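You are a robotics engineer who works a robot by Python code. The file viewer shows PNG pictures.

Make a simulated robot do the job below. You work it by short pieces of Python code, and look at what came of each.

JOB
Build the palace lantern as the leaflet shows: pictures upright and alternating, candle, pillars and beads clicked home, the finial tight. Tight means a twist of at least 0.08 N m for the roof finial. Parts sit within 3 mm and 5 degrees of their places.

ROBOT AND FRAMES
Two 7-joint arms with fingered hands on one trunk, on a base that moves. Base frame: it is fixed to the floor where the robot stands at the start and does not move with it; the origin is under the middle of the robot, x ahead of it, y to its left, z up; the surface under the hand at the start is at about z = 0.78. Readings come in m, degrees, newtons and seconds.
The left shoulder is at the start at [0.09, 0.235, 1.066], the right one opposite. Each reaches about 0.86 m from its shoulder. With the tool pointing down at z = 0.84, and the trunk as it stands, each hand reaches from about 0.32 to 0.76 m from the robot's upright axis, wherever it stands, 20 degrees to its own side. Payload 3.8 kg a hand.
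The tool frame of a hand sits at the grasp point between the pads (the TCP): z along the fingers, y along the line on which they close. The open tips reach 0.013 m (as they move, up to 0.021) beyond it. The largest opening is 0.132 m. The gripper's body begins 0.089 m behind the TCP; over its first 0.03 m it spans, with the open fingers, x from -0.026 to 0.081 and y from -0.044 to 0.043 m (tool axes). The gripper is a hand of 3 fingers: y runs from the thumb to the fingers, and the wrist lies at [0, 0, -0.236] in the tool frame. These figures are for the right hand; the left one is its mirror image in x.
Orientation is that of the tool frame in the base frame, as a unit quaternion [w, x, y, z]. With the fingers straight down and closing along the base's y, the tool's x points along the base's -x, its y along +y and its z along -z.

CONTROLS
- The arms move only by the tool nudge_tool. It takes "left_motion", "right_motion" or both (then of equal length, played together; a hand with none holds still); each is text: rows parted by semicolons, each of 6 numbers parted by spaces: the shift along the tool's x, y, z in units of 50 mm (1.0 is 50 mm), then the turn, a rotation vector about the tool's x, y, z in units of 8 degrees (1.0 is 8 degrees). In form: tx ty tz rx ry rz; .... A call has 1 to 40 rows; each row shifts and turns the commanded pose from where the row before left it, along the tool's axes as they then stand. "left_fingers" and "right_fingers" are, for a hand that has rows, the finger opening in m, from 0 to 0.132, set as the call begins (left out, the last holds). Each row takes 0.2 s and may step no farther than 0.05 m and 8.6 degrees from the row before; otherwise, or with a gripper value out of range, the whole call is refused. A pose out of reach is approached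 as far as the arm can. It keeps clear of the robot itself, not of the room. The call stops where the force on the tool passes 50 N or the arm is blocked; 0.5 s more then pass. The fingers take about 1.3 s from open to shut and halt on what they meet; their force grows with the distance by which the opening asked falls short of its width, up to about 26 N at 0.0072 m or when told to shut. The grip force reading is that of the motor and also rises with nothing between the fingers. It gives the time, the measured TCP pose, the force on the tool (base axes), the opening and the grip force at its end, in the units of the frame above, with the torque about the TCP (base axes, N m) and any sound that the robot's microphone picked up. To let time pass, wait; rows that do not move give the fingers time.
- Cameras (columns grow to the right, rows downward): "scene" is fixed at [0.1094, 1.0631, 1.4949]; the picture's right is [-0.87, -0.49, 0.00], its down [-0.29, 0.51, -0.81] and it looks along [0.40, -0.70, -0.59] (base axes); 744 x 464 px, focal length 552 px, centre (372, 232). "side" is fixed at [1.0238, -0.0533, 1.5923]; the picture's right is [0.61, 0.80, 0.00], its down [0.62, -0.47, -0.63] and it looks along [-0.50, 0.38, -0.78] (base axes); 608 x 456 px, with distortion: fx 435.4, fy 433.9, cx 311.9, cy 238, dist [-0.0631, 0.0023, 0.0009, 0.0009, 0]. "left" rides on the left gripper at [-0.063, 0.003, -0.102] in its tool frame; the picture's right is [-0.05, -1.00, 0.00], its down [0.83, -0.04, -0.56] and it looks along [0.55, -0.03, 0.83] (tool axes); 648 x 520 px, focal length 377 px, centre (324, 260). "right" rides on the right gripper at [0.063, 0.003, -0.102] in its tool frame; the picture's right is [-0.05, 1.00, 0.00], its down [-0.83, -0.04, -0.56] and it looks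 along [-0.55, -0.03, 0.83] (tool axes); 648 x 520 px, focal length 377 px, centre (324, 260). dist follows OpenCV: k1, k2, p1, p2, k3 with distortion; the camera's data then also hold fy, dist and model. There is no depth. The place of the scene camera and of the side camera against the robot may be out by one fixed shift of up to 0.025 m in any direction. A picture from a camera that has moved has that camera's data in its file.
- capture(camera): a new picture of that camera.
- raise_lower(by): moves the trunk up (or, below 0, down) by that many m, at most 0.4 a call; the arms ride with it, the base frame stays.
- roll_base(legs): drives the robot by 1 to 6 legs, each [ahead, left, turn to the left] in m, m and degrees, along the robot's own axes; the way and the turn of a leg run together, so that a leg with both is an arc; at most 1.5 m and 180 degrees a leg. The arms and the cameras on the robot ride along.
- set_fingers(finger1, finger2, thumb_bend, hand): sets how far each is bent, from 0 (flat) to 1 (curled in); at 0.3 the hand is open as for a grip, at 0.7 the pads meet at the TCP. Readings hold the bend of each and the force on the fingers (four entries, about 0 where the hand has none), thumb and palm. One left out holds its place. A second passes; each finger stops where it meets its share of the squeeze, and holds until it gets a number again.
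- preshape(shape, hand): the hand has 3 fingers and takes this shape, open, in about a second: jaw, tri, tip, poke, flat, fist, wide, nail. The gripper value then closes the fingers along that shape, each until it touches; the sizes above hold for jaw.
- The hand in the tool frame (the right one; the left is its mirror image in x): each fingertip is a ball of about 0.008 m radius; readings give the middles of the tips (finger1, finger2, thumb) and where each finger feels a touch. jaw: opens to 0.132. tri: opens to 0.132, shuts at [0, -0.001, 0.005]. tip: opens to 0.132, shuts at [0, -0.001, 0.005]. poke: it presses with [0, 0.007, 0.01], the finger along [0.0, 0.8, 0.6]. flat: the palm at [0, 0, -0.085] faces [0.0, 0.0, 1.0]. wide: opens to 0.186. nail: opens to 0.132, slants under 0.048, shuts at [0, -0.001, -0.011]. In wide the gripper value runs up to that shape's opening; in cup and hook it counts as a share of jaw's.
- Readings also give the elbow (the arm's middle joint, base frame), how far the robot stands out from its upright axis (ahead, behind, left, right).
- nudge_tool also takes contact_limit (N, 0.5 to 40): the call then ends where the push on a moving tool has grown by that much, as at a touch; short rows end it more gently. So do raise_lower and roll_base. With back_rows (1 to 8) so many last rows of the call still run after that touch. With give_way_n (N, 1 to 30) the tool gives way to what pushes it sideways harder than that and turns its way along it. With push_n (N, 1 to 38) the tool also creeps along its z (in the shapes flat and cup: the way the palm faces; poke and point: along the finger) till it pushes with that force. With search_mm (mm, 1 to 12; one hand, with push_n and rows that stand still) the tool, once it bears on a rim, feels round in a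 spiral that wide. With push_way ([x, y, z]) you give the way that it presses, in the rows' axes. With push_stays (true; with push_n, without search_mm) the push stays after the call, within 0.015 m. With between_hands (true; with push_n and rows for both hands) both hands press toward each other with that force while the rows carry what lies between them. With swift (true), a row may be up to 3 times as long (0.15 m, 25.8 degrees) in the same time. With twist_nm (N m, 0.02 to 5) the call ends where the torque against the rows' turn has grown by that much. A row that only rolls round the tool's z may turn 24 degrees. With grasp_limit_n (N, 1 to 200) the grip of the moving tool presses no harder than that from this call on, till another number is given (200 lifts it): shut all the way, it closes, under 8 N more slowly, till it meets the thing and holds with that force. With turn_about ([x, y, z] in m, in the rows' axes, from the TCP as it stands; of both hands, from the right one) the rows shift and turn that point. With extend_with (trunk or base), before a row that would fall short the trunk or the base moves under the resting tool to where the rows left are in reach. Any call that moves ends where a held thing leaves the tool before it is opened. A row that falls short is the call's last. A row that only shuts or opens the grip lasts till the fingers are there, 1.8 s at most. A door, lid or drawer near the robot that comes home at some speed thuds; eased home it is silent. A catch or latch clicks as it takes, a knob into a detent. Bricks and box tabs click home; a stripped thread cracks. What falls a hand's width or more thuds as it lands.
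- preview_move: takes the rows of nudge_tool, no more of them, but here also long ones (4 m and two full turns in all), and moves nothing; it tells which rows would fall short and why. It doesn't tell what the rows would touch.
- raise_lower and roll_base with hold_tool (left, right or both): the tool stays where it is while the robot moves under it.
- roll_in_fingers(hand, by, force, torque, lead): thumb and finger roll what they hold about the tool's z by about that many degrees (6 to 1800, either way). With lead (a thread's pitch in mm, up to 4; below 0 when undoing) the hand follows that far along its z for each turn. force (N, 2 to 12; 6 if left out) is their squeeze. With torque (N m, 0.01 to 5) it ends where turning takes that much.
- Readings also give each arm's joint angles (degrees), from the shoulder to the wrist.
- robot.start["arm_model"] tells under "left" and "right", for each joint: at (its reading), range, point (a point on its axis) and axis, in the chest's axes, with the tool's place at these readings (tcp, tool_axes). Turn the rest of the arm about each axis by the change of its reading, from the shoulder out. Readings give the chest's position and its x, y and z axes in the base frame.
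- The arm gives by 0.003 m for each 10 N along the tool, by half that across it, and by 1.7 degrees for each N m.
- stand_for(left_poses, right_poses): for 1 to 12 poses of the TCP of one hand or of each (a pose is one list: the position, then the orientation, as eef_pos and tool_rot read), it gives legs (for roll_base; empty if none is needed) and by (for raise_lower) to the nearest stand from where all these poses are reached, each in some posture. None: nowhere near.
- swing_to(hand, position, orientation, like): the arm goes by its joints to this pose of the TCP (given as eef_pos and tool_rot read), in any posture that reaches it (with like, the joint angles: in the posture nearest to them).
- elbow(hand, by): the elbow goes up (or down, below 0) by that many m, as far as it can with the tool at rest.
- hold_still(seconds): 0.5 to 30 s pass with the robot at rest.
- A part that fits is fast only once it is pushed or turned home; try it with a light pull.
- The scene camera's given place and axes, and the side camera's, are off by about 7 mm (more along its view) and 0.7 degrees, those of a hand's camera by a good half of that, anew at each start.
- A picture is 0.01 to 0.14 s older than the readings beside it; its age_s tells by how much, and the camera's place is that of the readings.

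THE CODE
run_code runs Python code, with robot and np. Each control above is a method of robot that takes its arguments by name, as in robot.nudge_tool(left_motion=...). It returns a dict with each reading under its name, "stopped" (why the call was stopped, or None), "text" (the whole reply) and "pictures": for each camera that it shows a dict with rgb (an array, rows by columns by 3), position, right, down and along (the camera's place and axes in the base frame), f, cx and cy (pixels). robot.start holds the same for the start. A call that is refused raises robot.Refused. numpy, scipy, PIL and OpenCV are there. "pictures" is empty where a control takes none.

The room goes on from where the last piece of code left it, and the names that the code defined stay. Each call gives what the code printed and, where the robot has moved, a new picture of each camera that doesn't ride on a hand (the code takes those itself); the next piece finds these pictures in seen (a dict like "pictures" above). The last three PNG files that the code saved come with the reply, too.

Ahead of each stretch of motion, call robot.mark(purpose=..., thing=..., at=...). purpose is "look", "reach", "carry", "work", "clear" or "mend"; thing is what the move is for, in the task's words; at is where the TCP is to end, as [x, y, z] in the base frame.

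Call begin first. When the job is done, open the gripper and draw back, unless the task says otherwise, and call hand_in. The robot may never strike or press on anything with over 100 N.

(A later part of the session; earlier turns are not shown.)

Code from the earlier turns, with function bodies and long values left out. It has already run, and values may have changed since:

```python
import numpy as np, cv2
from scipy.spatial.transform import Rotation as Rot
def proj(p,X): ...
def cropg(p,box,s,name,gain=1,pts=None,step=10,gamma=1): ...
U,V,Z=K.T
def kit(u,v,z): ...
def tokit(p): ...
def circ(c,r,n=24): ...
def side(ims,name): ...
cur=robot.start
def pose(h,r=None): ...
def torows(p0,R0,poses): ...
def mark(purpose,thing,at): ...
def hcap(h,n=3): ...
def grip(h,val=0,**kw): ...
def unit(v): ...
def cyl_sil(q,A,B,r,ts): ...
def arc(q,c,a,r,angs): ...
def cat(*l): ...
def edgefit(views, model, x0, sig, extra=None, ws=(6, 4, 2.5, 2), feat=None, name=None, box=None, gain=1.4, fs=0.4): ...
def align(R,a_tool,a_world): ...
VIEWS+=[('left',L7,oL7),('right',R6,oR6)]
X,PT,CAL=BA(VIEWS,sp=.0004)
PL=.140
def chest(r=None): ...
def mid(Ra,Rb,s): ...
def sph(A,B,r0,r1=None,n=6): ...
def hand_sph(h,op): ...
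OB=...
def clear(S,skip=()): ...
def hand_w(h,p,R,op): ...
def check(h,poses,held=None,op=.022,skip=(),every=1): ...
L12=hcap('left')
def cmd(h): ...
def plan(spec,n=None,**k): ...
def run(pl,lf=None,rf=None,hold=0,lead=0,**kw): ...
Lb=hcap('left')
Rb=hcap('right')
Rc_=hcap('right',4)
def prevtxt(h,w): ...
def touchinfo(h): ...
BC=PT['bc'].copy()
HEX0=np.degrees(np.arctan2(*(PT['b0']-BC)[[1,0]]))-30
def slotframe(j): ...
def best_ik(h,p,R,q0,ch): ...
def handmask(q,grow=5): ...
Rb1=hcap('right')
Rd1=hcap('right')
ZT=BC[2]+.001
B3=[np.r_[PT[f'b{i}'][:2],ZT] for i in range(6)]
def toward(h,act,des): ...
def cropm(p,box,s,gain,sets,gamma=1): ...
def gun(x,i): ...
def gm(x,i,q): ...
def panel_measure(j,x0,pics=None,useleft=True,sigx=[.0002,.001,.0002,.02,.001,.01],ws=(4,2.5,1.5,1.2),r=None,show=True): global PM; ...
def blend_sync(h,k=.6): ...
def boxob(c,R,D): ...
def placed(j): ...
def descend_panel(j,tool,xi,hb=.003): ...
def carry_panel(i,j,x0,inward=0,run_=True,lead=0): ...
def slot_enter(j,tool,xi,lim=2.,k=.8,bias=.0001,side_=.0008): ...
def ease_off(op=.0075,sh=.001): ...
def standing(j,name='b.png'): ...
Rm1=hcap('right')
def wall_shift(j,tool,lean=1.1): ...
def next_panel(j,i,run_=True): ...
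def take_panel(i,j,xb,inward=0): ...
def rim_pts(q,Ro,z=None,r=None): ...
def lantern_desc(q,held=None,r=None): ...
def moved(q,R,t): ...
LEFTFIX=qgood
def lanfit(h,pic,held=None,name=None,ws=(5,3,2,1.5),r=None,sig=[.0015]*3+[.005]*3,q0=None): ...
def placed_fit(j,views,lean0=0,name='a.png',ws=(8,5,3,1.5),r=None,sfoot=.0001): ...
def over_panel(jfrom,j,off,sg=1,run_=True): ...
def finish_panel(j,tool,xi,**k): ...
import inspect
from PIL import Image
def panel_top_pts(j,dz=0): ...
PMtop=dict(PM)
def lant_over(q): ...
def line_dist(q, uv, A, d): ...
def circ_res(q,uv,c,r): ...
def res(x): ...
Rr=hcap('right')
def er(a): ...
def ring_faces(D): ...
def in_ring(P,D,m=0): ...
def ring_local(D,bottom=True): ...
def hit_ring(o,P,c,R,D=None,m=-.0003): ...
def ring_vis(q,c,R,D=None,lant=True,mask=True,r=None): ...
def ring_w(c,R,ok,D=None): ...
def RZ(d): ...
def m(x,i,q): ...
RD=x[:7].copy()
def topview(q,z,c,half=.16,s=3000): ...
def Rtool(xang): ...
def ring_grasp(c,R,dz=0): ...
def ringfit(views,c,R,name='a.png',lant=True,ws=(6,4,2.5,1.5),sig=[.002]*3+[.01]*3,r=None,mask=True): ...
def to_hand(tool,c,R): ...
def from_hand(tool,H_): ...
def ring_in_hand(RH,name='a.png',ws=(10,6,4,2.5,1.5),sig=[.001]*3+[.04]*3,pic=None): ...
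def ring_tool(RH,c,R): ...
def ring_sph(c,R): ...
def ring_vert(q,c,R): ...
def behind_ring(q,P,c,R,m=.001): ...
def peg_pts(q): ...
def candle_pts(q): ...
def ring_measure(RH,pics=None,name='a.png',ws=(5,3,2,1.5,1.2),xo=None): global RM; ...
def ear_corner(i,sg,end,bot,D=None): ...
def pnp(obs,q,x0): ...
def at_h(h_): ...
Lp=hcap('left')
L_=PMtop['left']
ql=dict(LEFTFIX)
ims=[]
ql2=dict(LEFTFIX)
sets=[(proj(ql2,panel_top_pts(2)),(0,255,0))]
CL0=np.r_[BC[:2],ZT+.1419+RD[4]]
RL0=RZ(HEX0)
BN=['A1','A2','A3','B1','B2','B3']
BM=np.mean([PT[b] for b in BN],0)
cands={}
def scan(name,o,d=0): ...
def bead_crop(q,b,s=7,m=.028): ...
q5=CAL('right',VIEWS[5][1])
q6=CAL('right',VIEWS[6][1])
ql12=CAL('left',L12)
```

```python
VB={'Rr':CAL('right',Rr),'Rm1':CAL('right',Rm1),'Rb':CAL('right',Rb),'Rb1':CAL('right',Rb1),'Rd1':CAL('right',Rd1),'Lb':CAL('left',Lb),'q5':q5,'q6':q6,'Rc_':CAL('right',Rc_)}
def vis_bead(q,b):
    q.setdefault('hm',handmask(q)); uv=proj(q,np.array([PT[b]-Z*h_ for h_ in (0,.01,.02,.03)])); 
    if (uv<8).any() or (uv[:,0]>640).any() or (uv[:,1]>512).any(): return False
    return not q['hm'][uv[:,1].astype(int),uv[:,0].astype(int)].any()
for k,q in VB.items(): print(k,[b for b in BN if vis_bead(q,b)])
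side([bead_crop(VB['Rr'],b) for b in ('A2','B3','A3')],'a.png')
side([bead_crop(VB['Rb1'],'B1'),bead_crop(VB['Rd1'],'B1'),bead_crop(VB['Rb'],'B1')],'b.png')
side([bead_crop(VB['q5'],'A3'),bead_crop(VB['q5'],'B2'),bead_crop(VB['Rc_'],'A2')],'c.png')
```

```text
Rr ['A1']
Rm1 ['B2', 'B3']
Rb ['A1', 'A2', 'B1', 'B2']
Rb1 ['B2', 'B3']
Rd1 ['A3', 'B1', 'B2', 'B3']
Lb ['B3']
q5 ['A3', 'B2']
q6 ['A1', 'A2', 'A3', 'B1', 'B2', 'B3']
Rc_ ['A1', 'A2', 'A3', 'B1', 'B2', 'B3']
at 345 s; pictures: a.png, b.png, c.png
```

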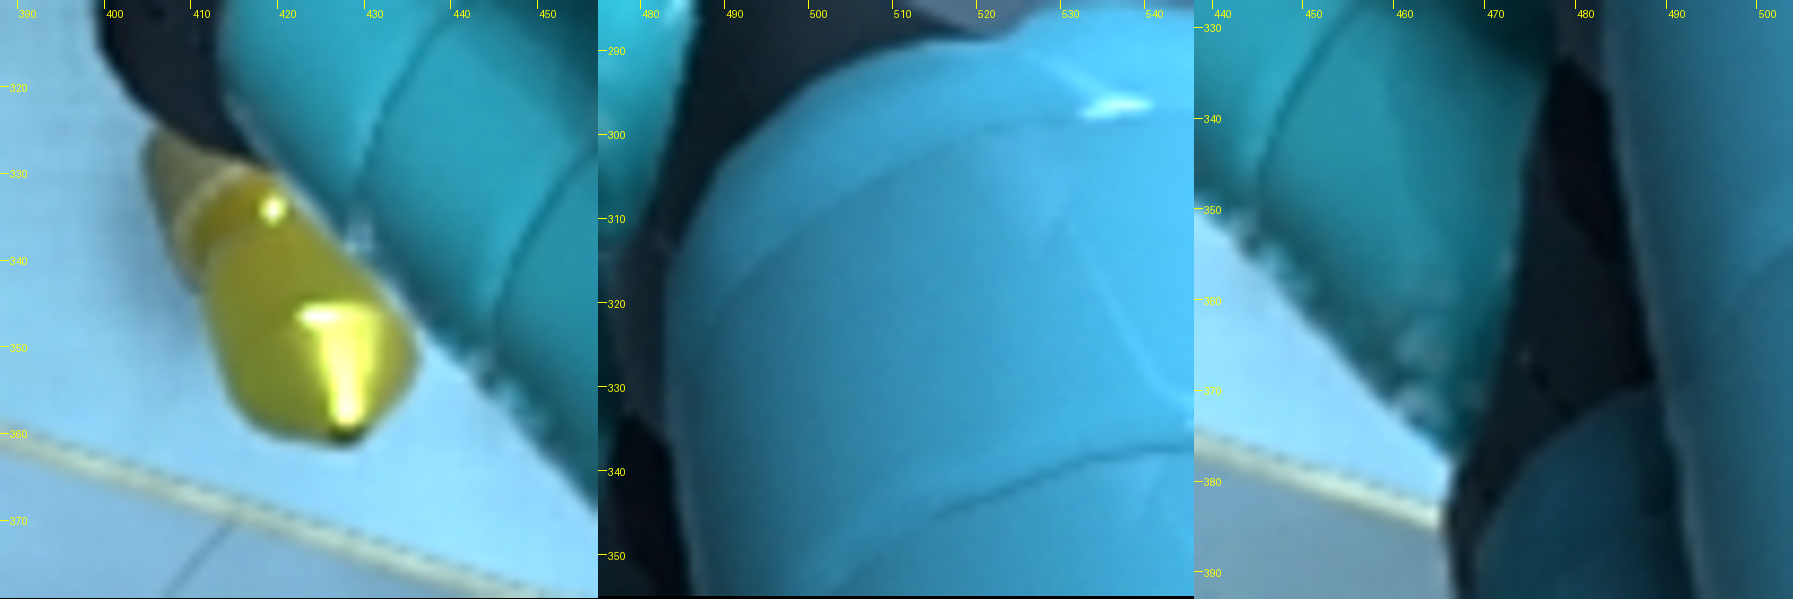

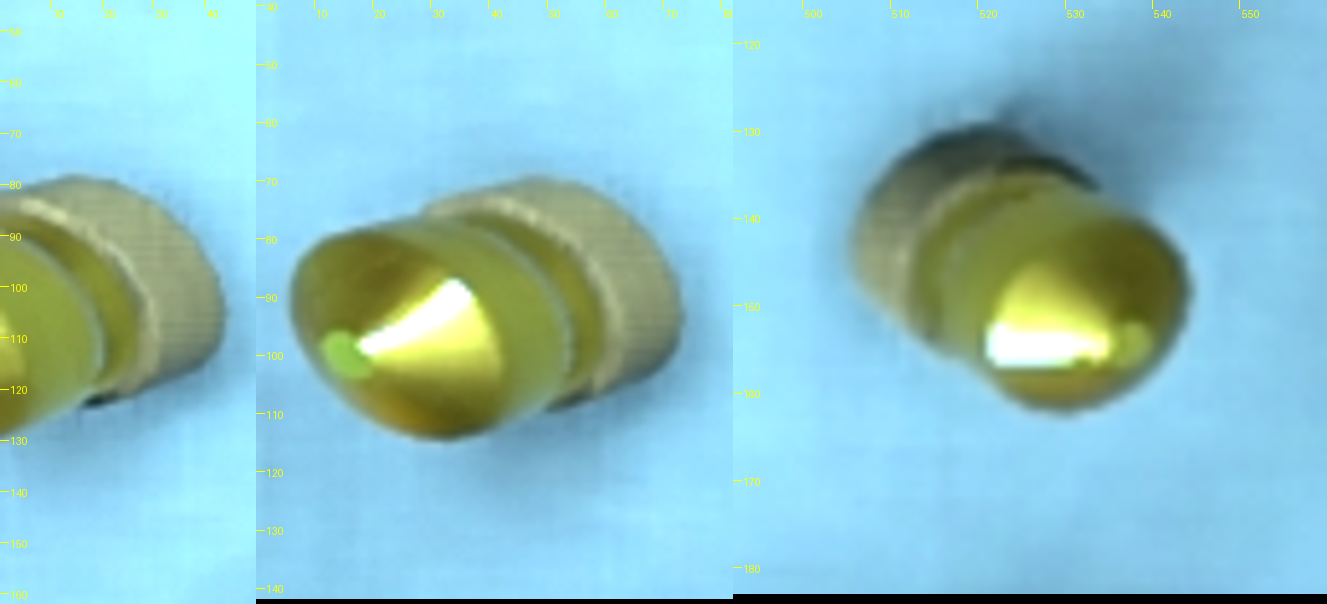

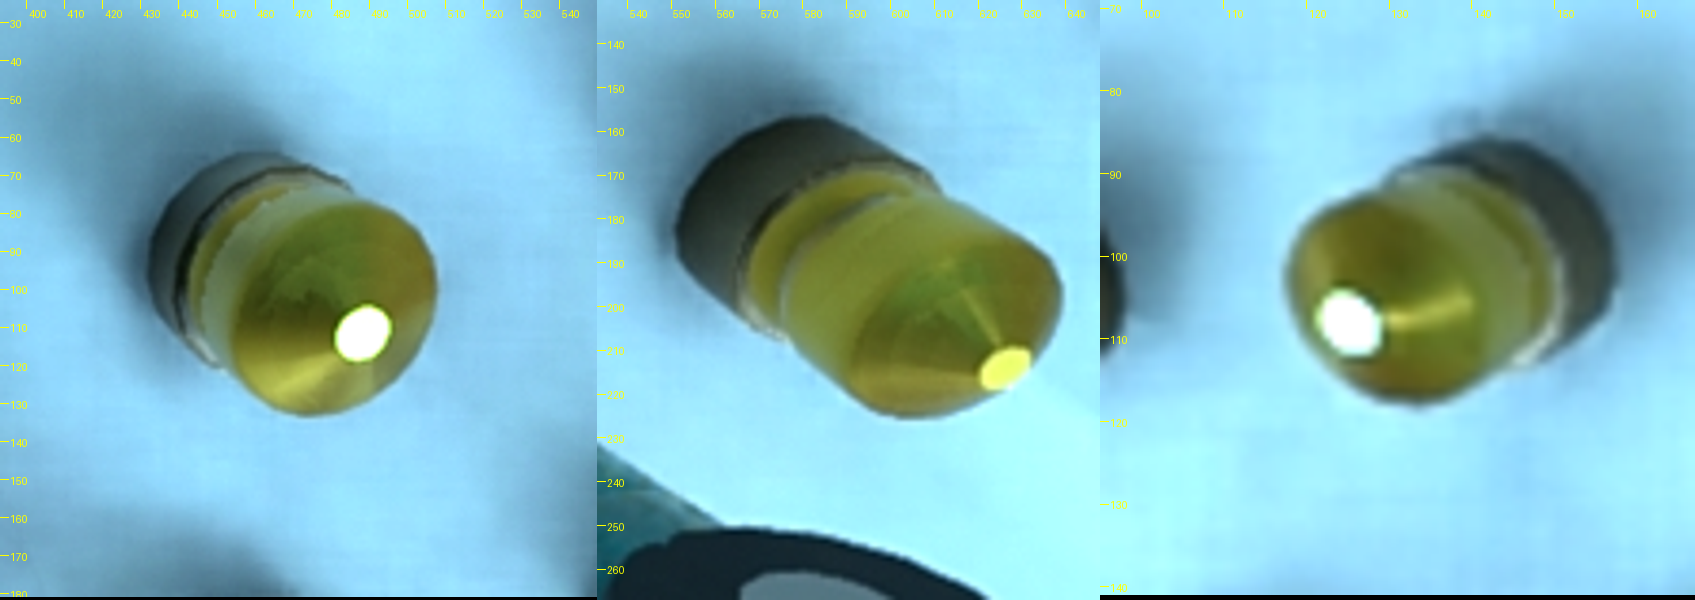

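```python
# bead, from its tip downward: tip r, body r, cone height, body bottom, foot r, foot bottom, holder r, holder bottom
BD=np.array([.0022,.0088,.008,.0195,.0083,.0265,.0098,.039])
def bead_pts(q,tip,a=Z,D=None,holder=True):
    D=BD if D is None else D; r0,r1,h1,h2,r3,h3,r4,h5=D
    L=[arc(q,tip,a,r0,np.arange(0,360,45)),arc(q,tip-a*h1,a,r1,[-90,-45,0,45,90,110,130,-110,-130]),cyl_sil(q,tip-a*h1,tip-a*h2,r1,[.2,.5,.8]),arc(q,tip-a*h2,a,r1,[-50,-25,0,25,50]),arc(q,tip-a*h3,a,r3,[-50,-25,0,25,50])]
    if holder: L+=[arc(q,tip-a*h3,Z,r4,[-50,-25,0,25,50]),arc(q,tip-a*h5,Z,r4,[-60,-30,0,30,60]),cyl_sil(q,tip-a*h3,tip-a*h5,r4,[.3,.7])]
    return cat(*L)
BV=[(q5,'B2'),(q5,'A3'),(q6,'B1'),(q6,'B2'),(VB['Rd1'],'B1'),(VB['Rd1'],'B2'),(VB['Rb'],'B1'),(VB['Rb1'],'B2')]
x,sd_,e=edgefit([q for q,b in BV],lambda x,i,q:bead_pts(q,PT[BV[i][1]]+x[8+3*i:11+3*i],Z,x[:8]),np.r_[BD,np.zeros(3*len(BV))],[.0005,.0005,.002,.002,.0005,.002,.0005,.002]+[.0015,.0015,.0007]*len(BV),ws=(3,2,1.5,1.2))
print((x[:8]*1e3).round(2),(sd_[:8]*1e3).round(2),e); print((x[8:].reshape(-1,3)*1e3).round(1))
def bead_show(q,tip,a=Z,D=None,holder=True,m=.026,size=460,extra=[]):
    c=tip-a*(.018 if holder else .02); uv=proj(q,c[None])[0]; r_=m*377/((c-q['position'])@q['along']); bx=[int(uv[0]-r_),int(uv[1]-r_),int(uv[0]+r_),int(uv[1]+r_)]
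    return cropm(q,tuple(bx),size/(2*r_),1.7,[(proj(q,bead_pts(q,tip,a,D,holder)[0]),(255,0,0))]+extra)
ims=[bead_show(q,PT[b]+x[8+3*i:11+3*i],Z,x[:8]) for i,(q,b) in enumerate(BV)]
side(ims[:4],'a.png'); side(ims[4:],'b.png')
```

```text
[ 2.05  8.88  7.59 18.63  9.68 23.22  9.8  36.82] [0.04 0.04 0.16 0.23 0.12 0.21 0.06 0.26] 0.16577287477435737
[[-0.6  0.1  0.7]
 [ 0.   0.9 -0. ]
 [-0.2 -1.3  0.6]
 [ 0.  -0.7  0. ]
 [ 0.1 -1.9 -0.3]
 [-0.  -1.5 -0.2]
 [-2.3 -0.5 -0.3]
 [ 0.4 -1.4  0.4]]
at 345 s; pictures: a.png, b.png
```

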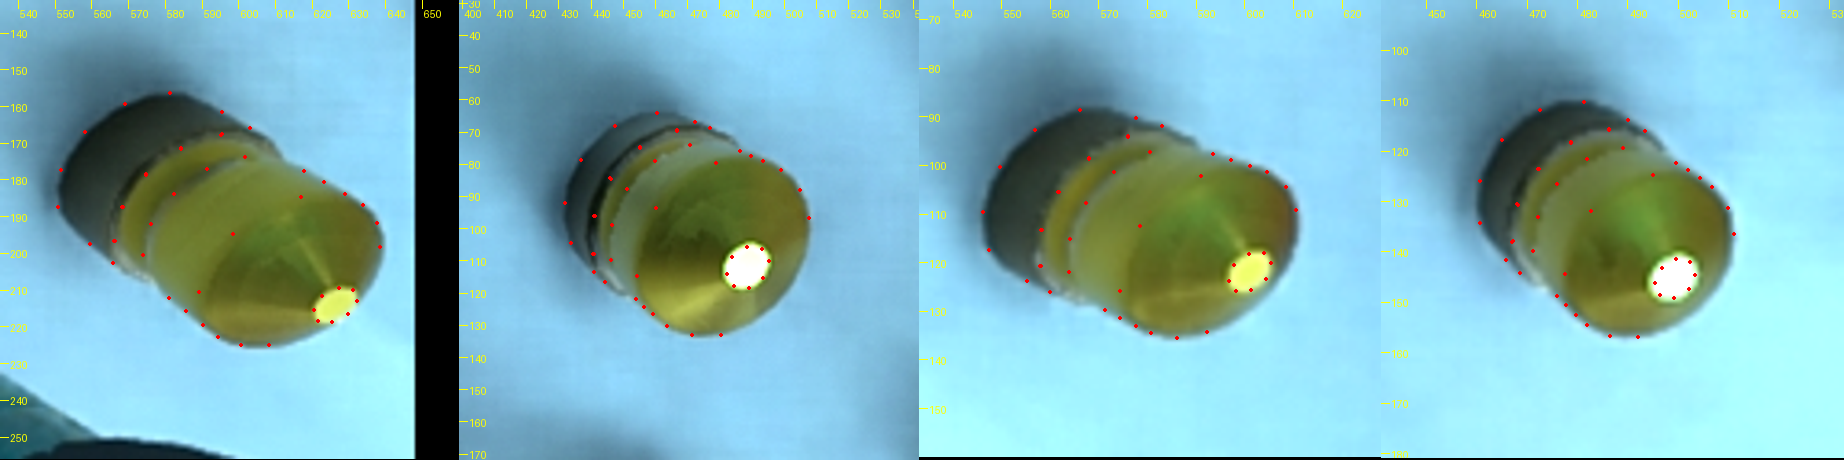

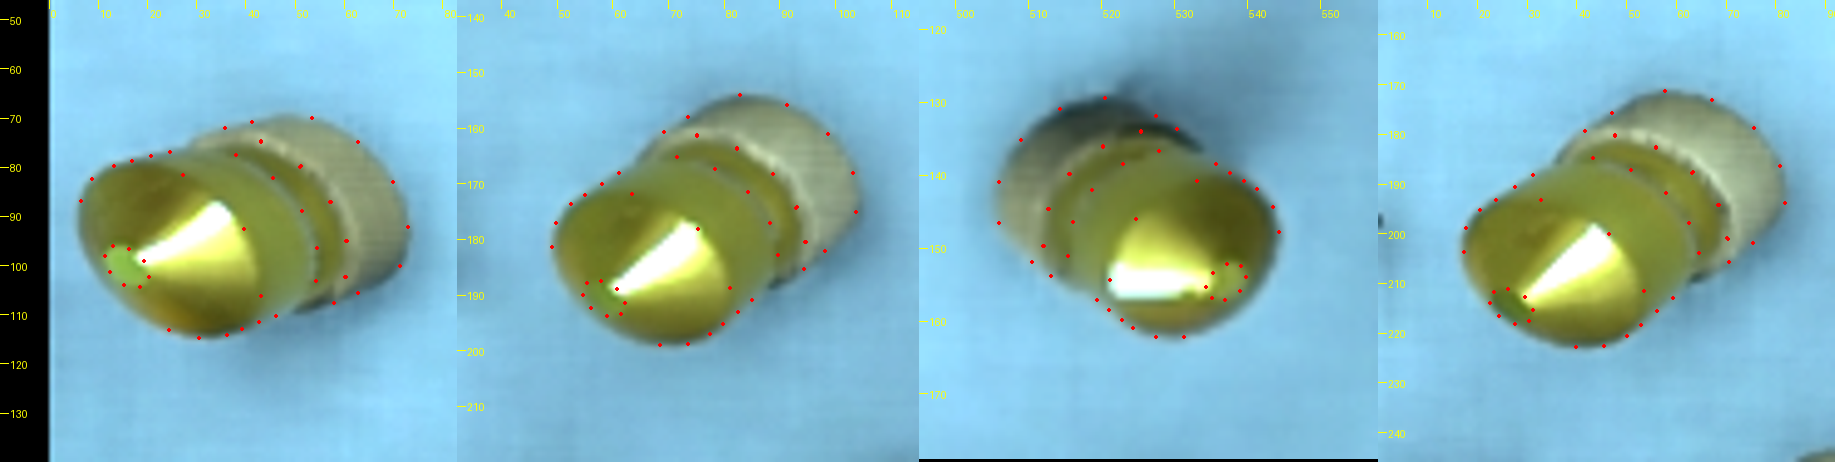

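```python
BD=np.array([.00205,.0089,.0076,.0186,.0085,.026,.0098,.0375])
EAR=[CL0+RL0@er(30+60*i)*.125 for i in range(6)]
Sd=CAL('side',seen['side']); Sc=CAL('scene',seen['scene'])
def hand_overlay(q,h,box,s):
    from PIL import ImageDraw
    S=hand_w(h,*pose(h),cur[h+'_opening']); im=cropg(q,box,s,None,1.4); d=ImageDraw.Draw(im); uv=proj(q,S[:,:3]); rr=S[:,3]*q['f']/((S[:,:3]-q['position'])@q['along'])
    for (u,v),r_ in zip(uv,rr):
        if r_>.015*q['f']/1.2: x,y=(u-box[0])*s,(v-box[1])*s; d.ellipse([x-r_*s,y-r_*s,x+r_*s,y+r_*s],outline=(255,255,0))
    return im
side([hand_overlay(Sc,'right',(315,40,425,230),5),hand_overlay(Sd,'right',(265,60,375,215),6)],'a.png')
def pv(w):
    pl=[(p,R) for p,R in w]; r=robot.preview_move(right_motion='; '.join(torows(*cmd('right'),pl))); return r['text'].split('\nright fingertips')[0].replace('\n',' | ')
pc,Rc=cmd('right')
for i in range(6):
    for xa in (0,45,90,135,180):
        p=EAR[i]+Z*.0175
        try: t=pv([(pc+Z*.05,Rc),(p+Z*.04,Rtool(xa)),(p,Rtool(xa))])
        except Exception as e: t=str(e)
        print(i,xa,t[:230])
```

```text
0 0 every row is in reach
0 45 every row is in reach
0 90 every row is in reach
0 135 every row is in reach
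0 180 every row is in reach
1 0 every row is in reach
1 45 every row is in reach
1 90 every row is in reach
1 135 every row is in reach
1 180 every row is in reach
2 0 every row is in reach
2 45 every row is in reach
2 90 every row is in reach
2 135 every row is in reach
2 180 every row is in reach
3 0 every row is in reach
3 45 every row is in reach
3 90 right hand would fall short: row 2 (row 2: the arm would meet the robot's body; short by 0.008 m and 3.0 degrees; another posture of the arm reaches the last pose; with extend_with the robot looks for a place from which the rows a
3 135 every row is in reach
3 180 right hand would fall short: row 3 (row 3: the arm would meet the robot's body; short by 0.008 m and 0.0 degrees; the last pose is in reach with the trunk moved by -0.05 m; with extend_with the robot looks for a place from which t
4 0 every row is in reach
4 45 every row is in reach
4 90 every row is in reach
4 135 every row is in reach
4 180 every row is in reach
5 0 every row is in reach
5 45 every row is in reach
5 90 every row is in reach
5 135 every row is in reach
5 180 every row is in reach
at 345 s; pictures: scene, side, a.png
```

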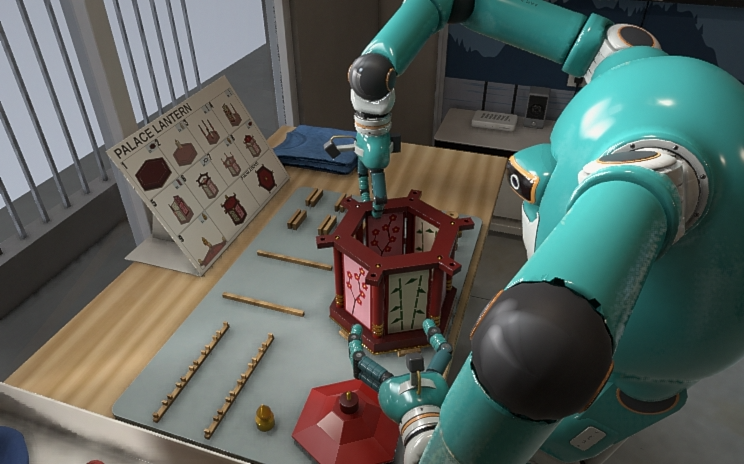

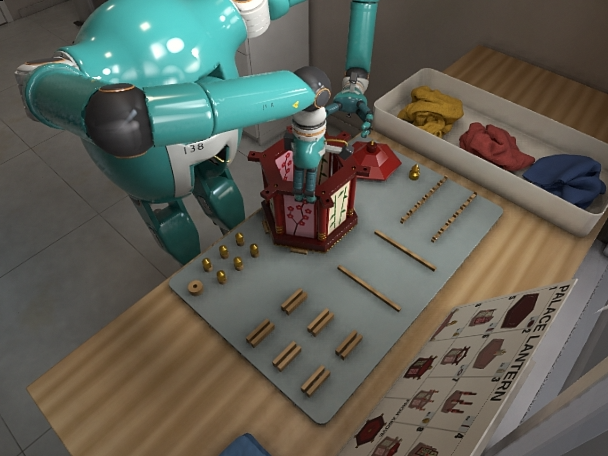

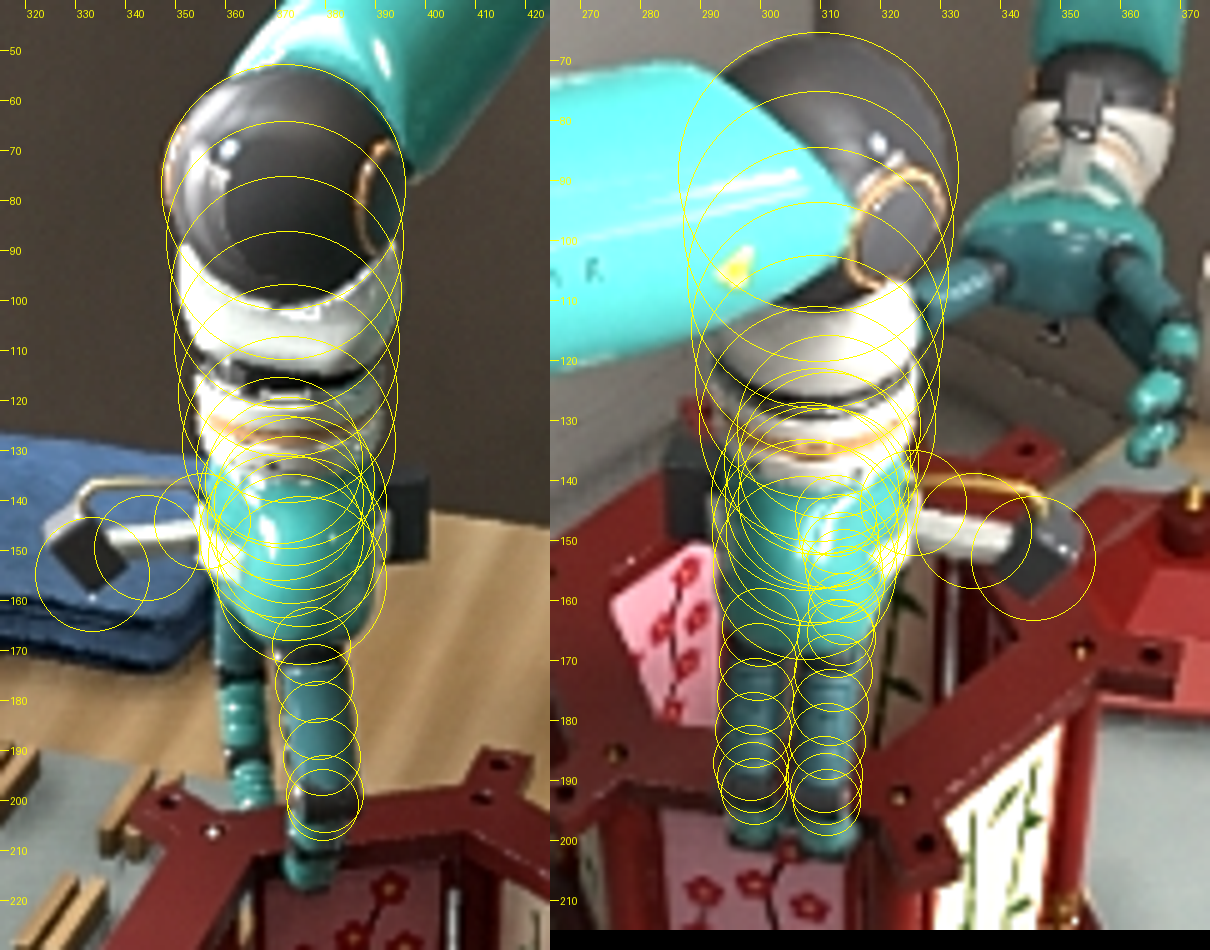

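```python
_hs=hand_sph
def hand_sph(h,op):
    s=-1 if h=='left' else 1
    return np.r_[_hs(h,op),sph([-s*.035,0,-.112],[-s*.035,0,-.134],.016,n=3),sph([s*.04,0,-.138],[s*.072,0,-.128],.006,.012,3)]
def multi(fs): return lambda P:np.min([f(P) for f in fs],0)
OB['ring']=multi([boxob(CL0+RL0@er(60*i)*.0831,RL0@RZ(60*i),np.array([.0308,.1,RD[4]])) for i in range(6)]+[boxob(CL0+RL0@er(60*i+30)*.11,RL0@RZ(60*i+30),np.array([.052,.0206,RD[4]])) for i in range(6)])
def cylob(top,r,h):
    c=tokit(top)
    return lambda P:np.hypot(np.maximum(np.linalg.norm(P[:,:2]-c[:2],axis=1)-r,0),np.maximum(np.maximum(P[:,2]-c[2],c[2]-h-P[:,2]),0))
BT={b:PT[b].copy() for b in BN}
for b in BN: OB[b]=multi([cylob(BT[b]-Z*.004,.0098,.036),cylob(BT[b],.006,.01)])
BG=np.array([0,.0022,.0045])   # the middle of the bead's body in the tool frame
def bead_grasp(tip,xa,tilt=0,toward_=270):
    R=Rot.from_rotvec(np.radians(tilt)*np.cross(Z,kit(*er(toward_)))).as_matrix()@Rtool(xa); return tip-Z*.0128-R@BG,R
for b in BN:
    for xa in (135,160):
        print(b,xa,[(t,min(clear(hand_w('right',p+d,R,.022),(b,'table')) for p,R in [bead_grasp(BT[b],xa,t)] for d in (0,Z*.016))) for t in (0,4,7,10)],best_ik('right',*bead_grasp(BT[b],xa),cur['right_joint angles'],chest())[0].round())
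```

```text
A1 135 [(0, (7, 'B1')), (4, (6, 'B1')), (7, (6, 'B1')), (10, (6, 'B1'))] [ 84.  43. -86. 128.  71. -80.  59.]
A1 160 [(0, (9, 'A2')), (4, (7, 'A2')), (7, (5, 'A2')), (10, (4, 'A2'))] [ 79.  43. -81. 128.  69. -85.  32.]
A2 135 [(0, (7, 'B2')), (4, (6, 'B2')), (7, (6, 'B2')), (10, (6, 'B2'))] [ 87.  53. -92. 133.  70. -74.  57.]
A2 160 [(0, (3, 'A1')), (4, (5, 'A1')), (7, (4, 'A3')), (10, (2, 'A3'))] [ 78.  53. -83. 133.  69. -81.  28.]
A3 135 [(0, (6, 'A2')), (4, (6, 'B3')), (7, (6, 'B3')), (10, (6, 'B3'))] [ 86.  63. -94. 137.  69. -71.  50.]
A3 160 [(0, (1, 'A2')), (4, (4, 'A2')), (7, (5, 'A2')), (10, (7, 'A2'))] [ 81.  64. -89. 137.  69. -74.  24.]
B1 135 [(0, (-5, 'ring')), (4, (4, 'ring')), (7, (10, 'ring')), (10, (15, 'A2'))] [ 86.  44. -86. 120.  75. -78.  50.]
B1 160 [(0, (-9, 'ring')), (4, (0, 'ring')), (7, (4, 'B2')), (10, (3, 'B2'))] [ 80.  43. -79. 119.  72. -83.  23.]
B2 135 [(0, (7, 'B1')), (4, (8, 'B1')), (7, (9, 'B1')), (10, (10, 'B1'))] [ 84.  53. -86. 124.  74. -76.  46.]
B2 160 [(0, (2, 'B1')), (4, (4, 'B1')), (7, (4, 'B3')), (10, (2, 'B3'))] [ 81.  53. -83. 124.  73. -78.  20.]
B3 135 [(0, (6, 'B2')), (4, (8, 'B2')), (7, (9, 'B2')), (10, (10, 'B2'))] [ 81.  62. -86. 127.  74. -73.  40.]
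B3 160 [(0, (1, 'B2')), (4, (4, 'B2')), (7, (5, 'B2')), (10, (7, 'B2'))] [ 86.  63. -92. 127.  75. -70.  16.]
at 345 s; pictures: none, as the robot has not moved
```

```python
for xa in (115,122,128,135): print(xa,[min(clear(hand_w('right',p+d,R,.022),(b,'table')) for p,R in [bead_grasp(BT[b],xa,10 if b=='B1' else 0)] for d in (0,Z*.016)) for b in BN])
def fine(pl,h='right',k=3):
    return [(A[0]+(B[0]-A[0])*s,mid(A[1],B[1],s)) for A,B in zip([cmd(h)]+pl[h][:-1],pl[h]) for s in (np.arange(k)+1)/k]
COL={'A1':(-.012,-.022),'B1':(-.012,-.045),'A2':(0,0),'B2':(0,-.004),'A3':(0,0),'B3':(0,0)}
def to_bead(b,xa=125,tilt=0,op=.022,zup=1.028,skip=(),run_=True,hov=.018):
    global BGP
    blend_sync('right'); pc,Rc=cmd('right'); p,R=bead_grasp(BT[b],xa,tilt); BGP=(b,xa,tilt); off=kit(*COL[b],0)
    up=np.r_[pc[:2],zup]; top=np.r_[(p+off)[:2],zup-.012]; d=np.linalg.norm((top-up)[:2]); m=up+(top-up)*max(.5,1-.06/d); m[2]=zup+.002
    w=[(up,Rc,.03),(m,mid(Rc,R,.6)),(np.r_[top[:2],.97],mid(Rc,R,.85)),(p+off*.8+Z*.07,R),(p+Z*hov,R,.03)]
    n,t=prevtxt('right',w); pl=plan({'right':w},blend=.03); P=fine(pl)
    cl=[clear(hand_w('right',*a,op),(b,)+(tuple(skip) if k<9 else ())) for k,a in enumerate(P)]; print(n,t,'least clearance',min(cl),int(np.argmin([c[0] for c in cl]))//3)
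    if not run_: print(cl[2::3]); return pl
    assert 'fall short' not in t and min(cl)[0]>=5
    mark('reach','bead',p); return run(pl,rf=op,lead=1,hold=1)
pl=to_bead('A1',op=.038,zup=1.012,skip=('ring',),run_=False)
check('right',pl['right'],op=.038,every=3)
```

```text
115 [(1, 'B1'), (2, 'B2'), (2, 'B3'), (10, 'A1'), (9, 'A2'), (9, 'A3')]
122 [(3, 'B1'), (3, 'B2'), (3, 'B3'), (13, 'A1'), (12, 'A2'), (12, 'A3')]
128 [(4, 'B1'), (4, 'B2'), (4, 'B3'), (15, 'A2'), (9, 'B1'), (9, 'B2')]
135 [(7, 'B1'), (7, 'B2'), (6, 'A2'), (15, 'A2'), (7, 'B1'), (6, 'B2')]
16 every row is in reach least clearance (8, 'B1') 15
[(20, 'pil5'), (34, 'pil5'), (44, 'pil5'), (25, 'ring'), (25, 'ring'), (26, 'ring'), (25, 'ring'), (25, 'ring'), (19, 'ring'), (21, 'ring'), (29, 'ring'), (27, 'ring'), (29, 'ring'), (26, 'ring'), (12, 'B1'), (8, 'B1')]
0 [0.56  0.239 0.992] [117.  33. -88.  93. 109. -78. 141.] e0 el1.28 (8, 'ring') (214, 'pil5') 
3 [0.528 0.209 1.013] [118.  39. -85. 104. 109. -80. 127.] e0 el1.29 (25, 'ring') (235, 'ring') 
6 [0.487 0.171 1.014] [116.  47. -82. 117. 107. -80. 109.] e0 el1.29 (25, 'ring') (236, 'ring') 
9 [0.444 0.131 0.991] [112.  53. -81. 131. 103. -79.  91.] e0 el1.28 (21, 'ring') (220, 'ring') 
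12 [0.426 0.116 0.897] [101.  50. -89. 136.  85. -75.  73.] e0 el1.22 (29, 'ring') (140, 'ring') 
15 [0.435 0.133 0.839] [ 95.  44. -94. 129.  76. -72.  73.] e0 el1.17 (8, 'B1') (80, 'ring')
at 345 s; pictures: scene, side
```

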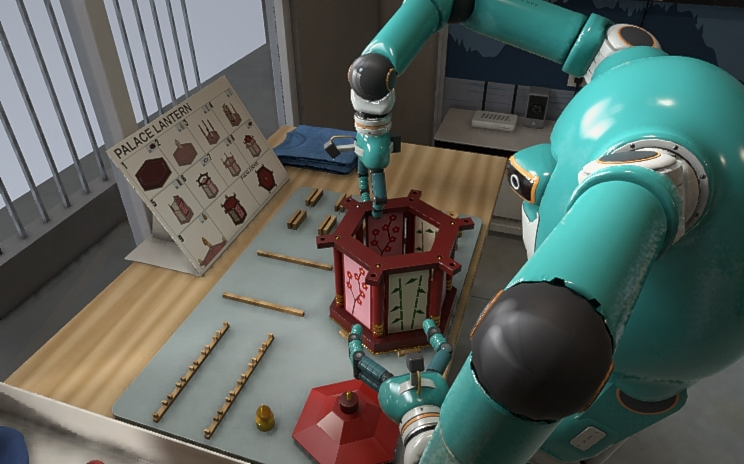

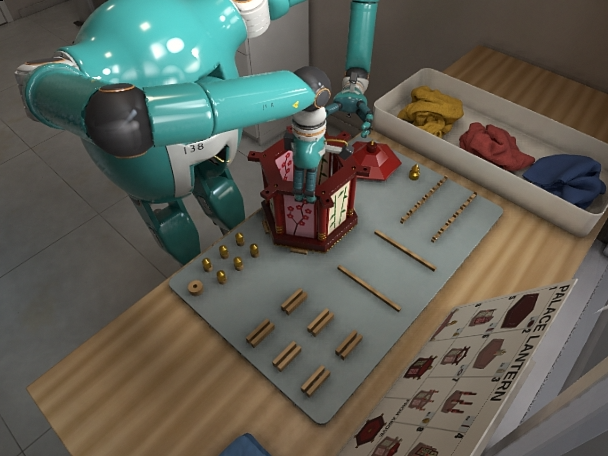

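```python
def to_bead(b,xa=135,tilt=0,op=.022,zup=1.028,skip=(),run_=True,hov=.018,lead=2):
    global BGP
    blend_sync('right'); pc,Rc=cmd('right'); p,R=bead_grasp(BT[b],xa,tilt); BGP=(b,xa,tilt); off=kit(*COL[b],0)
    up=np.r_[pc[:2],zup]; top=np.r_[(p+off)[:2],zup-.012]; d=np.linalg.norm((top-up)[:2]); m=up+(top-up)*max(.5,1-.06/d); m[2]=zup+.002
    w=[(up,Rc,.03),(m,mid(Rc,R,.6)),(np.r_[top[:2],.97],mid(Rc,R,.85)),(p+off*.8+Z*.07,R),(p+Z*hov,R,.03)]
    n,t=prevtxt('right',w); pl=plan({'right':w},blend=.03); P=fine(pl)
    cl=[clear(hand_w('right',*a,op),(b,)+(tuple(skip) if a[0][2]<zup-.006 and k<9 else ())) for k,a in enumerate(P)]; print(n,t,'least clearance',min(cl),int(np.argmin([c[0] for c in cl]))//3)
    if not run_: print(cl[2::3]); return pl
    assert 'fall short' not in t and min(cl)[0]>=5
    mark('reach','bead',p); return run(pl,rf=op,lead=lead,hold=1)
def bead_fit(q,tip,a=Z,holder=True,ws=(8,5,3,1.5),sig=[.002,.002,.0008,.015,.015],name='a.png'):
    q.setdefault('hm',handmask(q)); P,T=bead_pts(q,tip,a,None,holder); uv=proj(q,P); ok=~q['hm'][np.clip(uv[:,1].astype(int),0,519),np.clip(uv[:,0].astype(int),0,647)]
    e1=unit(np.cross(a,V)); e2=np.cross(a,e1)
    def un(x): a_=unit(a+e1*x[3]+e2*x[4]); return tip+x[:3]+(a_-a)*.013,a_
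    def m(x,i,q): P,T=bead_pts(q,*un(x),None,holder); return P[ok],T[ok]
    x,sd_,e=edgefit([q],m,np.zeros(5),sig,ws=ws); t_,a_=un(x); pt,Rt=q['tool']
    print('bead middle in hand',(Rt.T@(t_-a_*.0128-pt)*1e3).round(2),'axis lean',np.degrees(Rt.T@a_)[:2].round(2),'sd',(sd_[:3]*1e3).round(2),np.degrees(sd_[3:]).round(2),'e',round(e,2),ok.sum())
    if name:
        c=t_-a_*.018; u0=proj(q,c[None])[0]; r_=.03*377/((c-q['position'])@q['along'])
        cropm(q,(int(u0[0]-r_),int(u0[1]-r_),int(u0[0]+r_),int(u0[1]+r_)),700/(2*r_),1.6,[(proj(q,m(x,0,q)[0]),(255,0,0))]).save(name)
    return t_,a_
r=to_bead('A1',op=.038,zup=1.012,skip=('ring',))
q=CAL('right',hcap('right')); tip,ax=bead_fit(q,BT['A1'])
Lp=hcap('left'); cropg(Lp,(185,10,645,130),4,'b.png',2)
```

```text
17 every row is in reach least clearance (10, 'B1') 16
t 350.4 stopped: 
  right kit [0.4356 0.1318 0.8386] F [0.7, 0.3, 0.4] T [0.02, -0.01, -0.03] open 0.0381 grip 0.1 q [94, 44, -94, 130, 76, -73, 62]
   lag right [ 0.5 -0.8  0.1] [-0.05 -0.1   0.01]
bead middle in hand [-1.42 -0.82 23.21] axis lean [ 0.59 -0.45] sd [0.32 0.23 0.75] [0.36 0.34] e 0.13 47
at 350 s; pictures: scene, side, a.png, b.png
```

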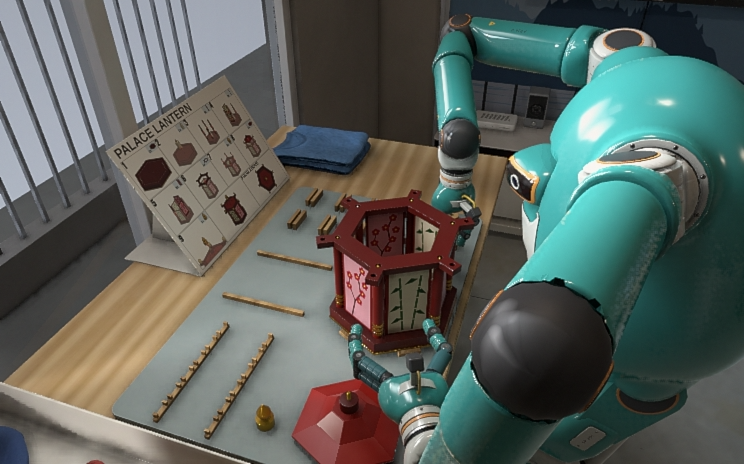

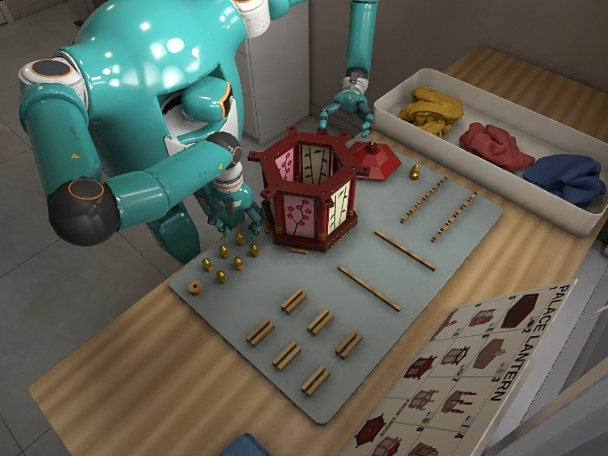

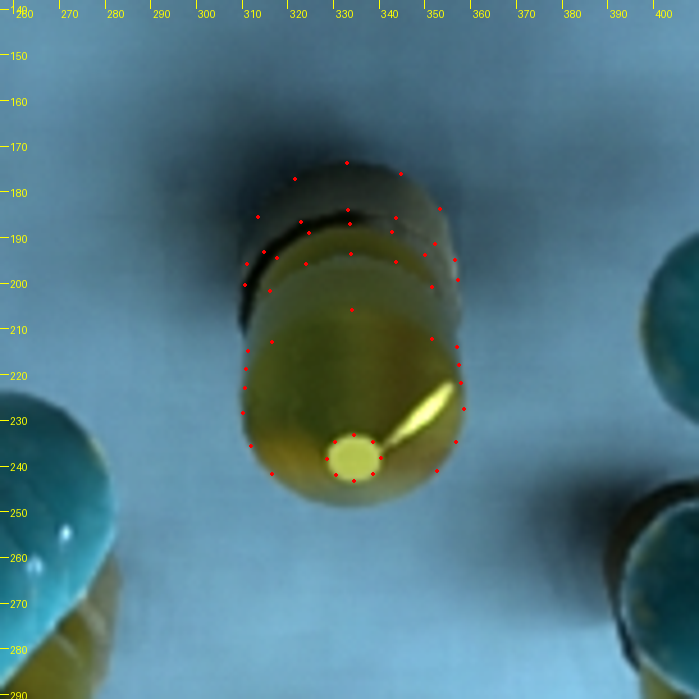

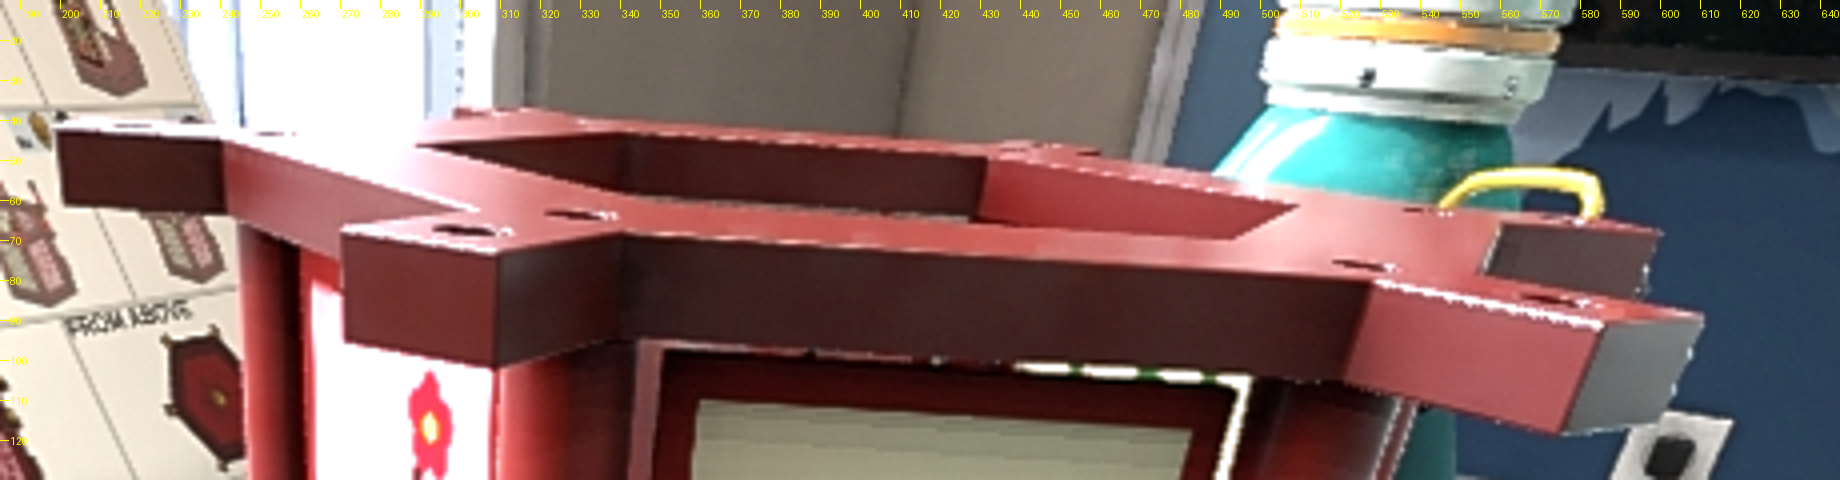

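```python
def take_bead(q,tip,op=None):
    b,xa,tilt=BGP; pd_,Rd_=toward('right',q['tool'],bead_grasp(tip,xa,tilt)); pc,Rc=cmd('right'); h0=pc[2]-pd_[2]
    r=run({'right':[(pd_+Z*h0*s+(pc-pd_)*[1,1,0]*k,Rc) for s,k in ((.75,.25),(.4,0),(.12,0),(0,0))]},rf=op,hold=1)
    q=CAL('right',hcap('right')); H_=q['tool']; t_,a_=bead_fit(q,tip,ws=(6,4,2.5,1.5),name=None); d=H_[1].T@(t_-a_*.0128-H_[0])-BG
    if np.abs(d).max()>.0018: print('off',d); return None
    r=grip('right',0,grasp_limit_n=16); touchinfo('right')
    q=CAL('right',hcap('right')); t_,a_=bead_fit(q,t_,a_,False,ws=(6,4,2.5,1.5),sig=[.001,.001,.0002,.02,.02])
    return q['tool'][1].T@(t_-q['tool'][0]),q['tool'][1].T@a_
BH=take_bead(q,tip,.022)
```

```text
t 351.7 stopped: 
  right kit [0.4338 0.1279 0.8197] F [0.3, 0.1, 0.2] T [-0.02, 0.03, 0.02] open 0.0207 grip 0.0 q [92, 44, -95, 129, 72, -72, 62]
   lag right [ 0.  -1.6 -0.1] [0.   0.   0.01]
bead middle in hand [0.46 3.46 4.64] axis lean [ 0.32 -0.2 ] sd [0.29 0.17 0.56] [0.36 0.35] e 0.14 45
t 352.8 stopped: 
  right kit [0.434  0.1277 0.8197] F [0.12, 0.01, 0.2] T [0.01, 0.02, -0.02] open 0.0094 grip 10.9 q [92, 44, -95, 129, 72, -72, 62]
right open 0.0094 forces [5.7, 4.3, 0.0, 0.0, 9.0, 0.0] 
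 tips [[11.9, 13.7, 4.7], [-11.8, 11.3, 4.7], [0.2, -13.0, 3.5]] 
 touch [[8.1, 9.4, 4.3], [-6.5, 7.4, 5.0], [0.2, -5.7, 3.6]]
bead middle in hand [-0.07  3.    4.58] axis lean [0.3  0.86] sd [0.18 0.17 0.34] [0.44 0.67] e 0.11 18
at 353 s; pictures: scene, side, a.png
```

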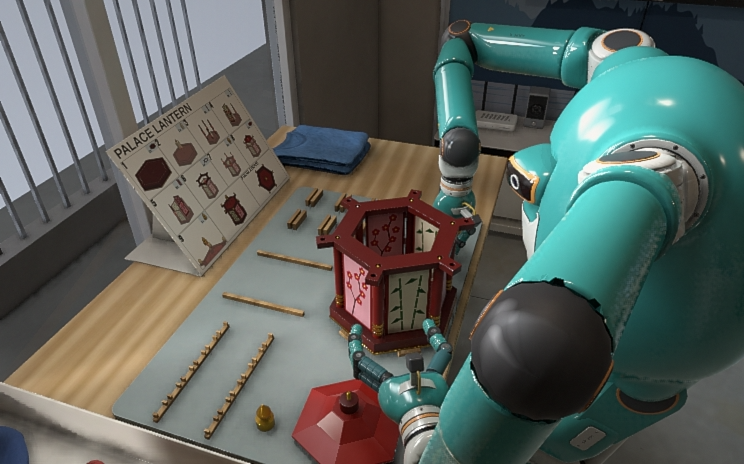

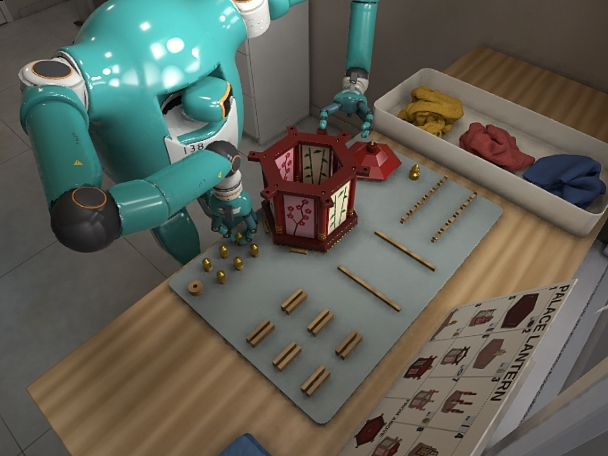

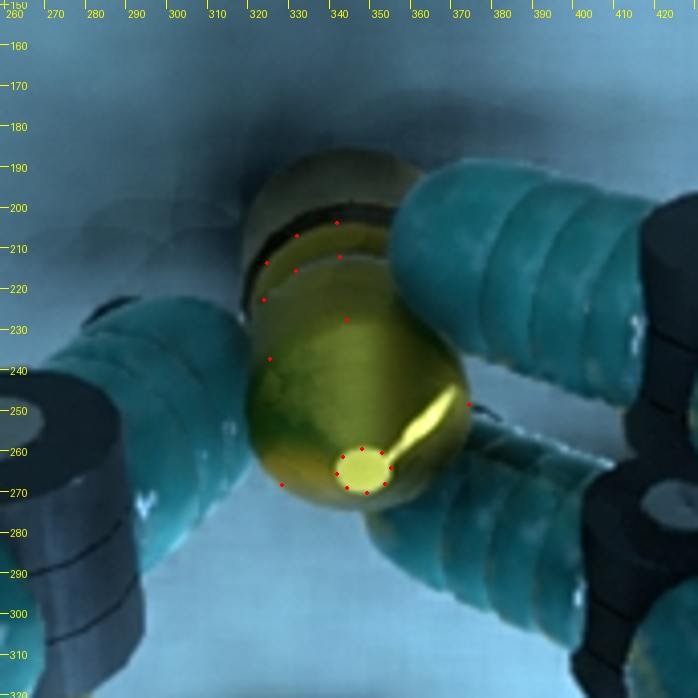

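```python
BPL=.0115
def bead_world(BH,p,R): return p+R@BH[0],R@BH[1]
def bead_sph(BH,p,R):
    t,a=bead_world(BH,p,R); return np.r_[sph(t-a*.009,t-a*.018,.0095,n=3),sph(t-a*.023,t-a*.0231,.009,n=2),sph(t-a*.028,t-a*.034,.004,n=2)]
def ear_pose(i,BH,xa,h_):   # hand pose with the bead upright over ear i, its foot h_ over the ring
    R0=Rtool(xa); R=align(R0@BH[1],Z)@R0; return EAR[i]+Z*(BD[5]+h_)-R@BH[0],R
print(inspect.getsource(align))
def carry_bead(i,BH,xa=135,zc=1.034,run_=True,lead=1,via=None):
    b=BGP[0]; pc,Rc=cmd('right'); off=kit(*COL[b],0); pT,RT=ear_pose(i,BH,xa,BPL+.004)
    top=np.r_[(pc+off)[:2],zc-.012]; d=np.linalg.norm((pT-top)[:2]); m=top+(pT-top)*min(.4,.05/d); m[2]=zc+.002
    w=[(pc+Z*.018,Rc,.012),(pc+off*.8+Z*.07,Rc),(np.r_[top[:2],zc-.02],mid(Rc,RT,.5)),(m,mid(Rc,RT,.7))]+([(np.r_[via[:2],zc],RT)] if via is not None else [])+[(np.r_[pT[:2],zc],RT),(pT,RT,.012)]
    n,t=prevtxt('right',w); pl=plan({'right':w},blend=.025); P=fine(pl)
    c1=[clear(bead_sph(BH,*a),(b,'table')) for a in P[3:] if np.linalg.norm((a[0]-pT)[:2])>.004]; c2=[clear(hand_w('right',*a,.01),(b,'table')) for a in P]
    print(n,t,'least clearance: bead',min(c1),'hand',min(c2))
    if not run_: print(c1[::3],c2[::3]); return pl
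    assert 'fall short' not in t and min(c1)[0]>=7 and min(c2)[0]>=6
    mark('carry','bead',ear_pose(i,BH,xa,0)[0]); OB.pop(b,None); return run(pl,hold=2,lead=lead)
pl=carry_bead(1,BH,run_=False)
```

```text
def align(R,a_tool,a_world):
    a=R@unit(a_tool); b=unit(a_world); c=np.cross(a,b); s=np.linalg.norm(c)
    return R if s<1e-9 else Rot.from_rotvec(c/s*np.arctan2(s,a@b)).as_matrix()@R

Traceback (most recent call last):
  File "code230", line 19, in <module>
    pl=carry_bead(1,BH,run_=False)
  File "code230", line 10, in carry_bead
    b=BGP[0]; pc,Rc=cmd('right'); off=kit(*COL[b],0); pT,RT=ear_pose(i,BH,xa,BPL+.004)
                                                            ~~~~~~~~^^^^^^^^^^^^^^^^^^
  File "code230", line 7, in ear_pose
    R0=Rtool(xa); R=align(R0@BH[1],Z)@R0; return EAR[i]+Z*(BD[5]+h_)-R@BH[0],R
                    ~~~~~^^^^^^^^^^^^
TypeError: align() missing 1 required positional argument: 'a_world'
at 353 s; pictures: none, as the robot has not moved
```

```python
def ear_pose(i,BH,xa,h_):
    R=align(Rtool(xa),BH[1],Z); return EAR[i]+Z*(BD[5]+h_)-R@BH[0],R
pl=carry_bead(1,BH,run_=False)
check('right',pl['right'],op=.01,every=3,skip=('A1',))
```

```text
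16 every row is in reach least clearance: bead (26, 'pil1') hand (9, 'B1')
[(29, 'A2'), (29, 'A2'), (50, 'A2'), (77, 'ring'), (73, 'ring'), (66, 'ring'), (48, 'ring'), (30, 'ring'), (34, 'ring'), (48, 'ring'), (31, 'ring'), (27, 'pil1')] [(9, 'B1'), (14, 'B1'), (29, 'ring'), (34, 'ring'), (38, 'ring'), (53, 'ring'), (61, 'ring'), (53, 'ring'), (47, 'ring'), (47, 'ring'), (53, 'ring'), (46, 'ring'), (44, 'pil1'), (39, 'ring'), (29, 'ring'), (22, 'ring')]
0 [0.434 0.129 0.827] [ 93.  44. -95. 129.  74. -72.  62.] e0 el1.16 (11, 'B1') (72, 'ring') 
3 [0.423 0.11  0.932] [103.  53. -85. 138.  91. -77.  61.] e0 el1.24 (34, 'ring') (173, 'ring') 
6 [0.434 0.159 1.034] [115.  49. -75. 128. 109. -83.  58.] e0 el1.29 (58, 'ring') (262, 'ring') 
9 [0.467 0.294 1.035] [120.  26. -77. 102. 108. -84.  55.] e0 el1.29 (52, 'ring') (259, 'ring') 
12 [0.498 0.42  1.032] [124.   3. -77.  65. 108. -87.  43.] e0 el1.27 (43, 'ring') (250, 'ring') 
15 [0.499 0.424 1.009] [122.   1. -79.  65. 106. -85.  43.] e0 el1.26 (21, 'ring') (231, 'pil1')
at 353 s; pictures: scene, side
```

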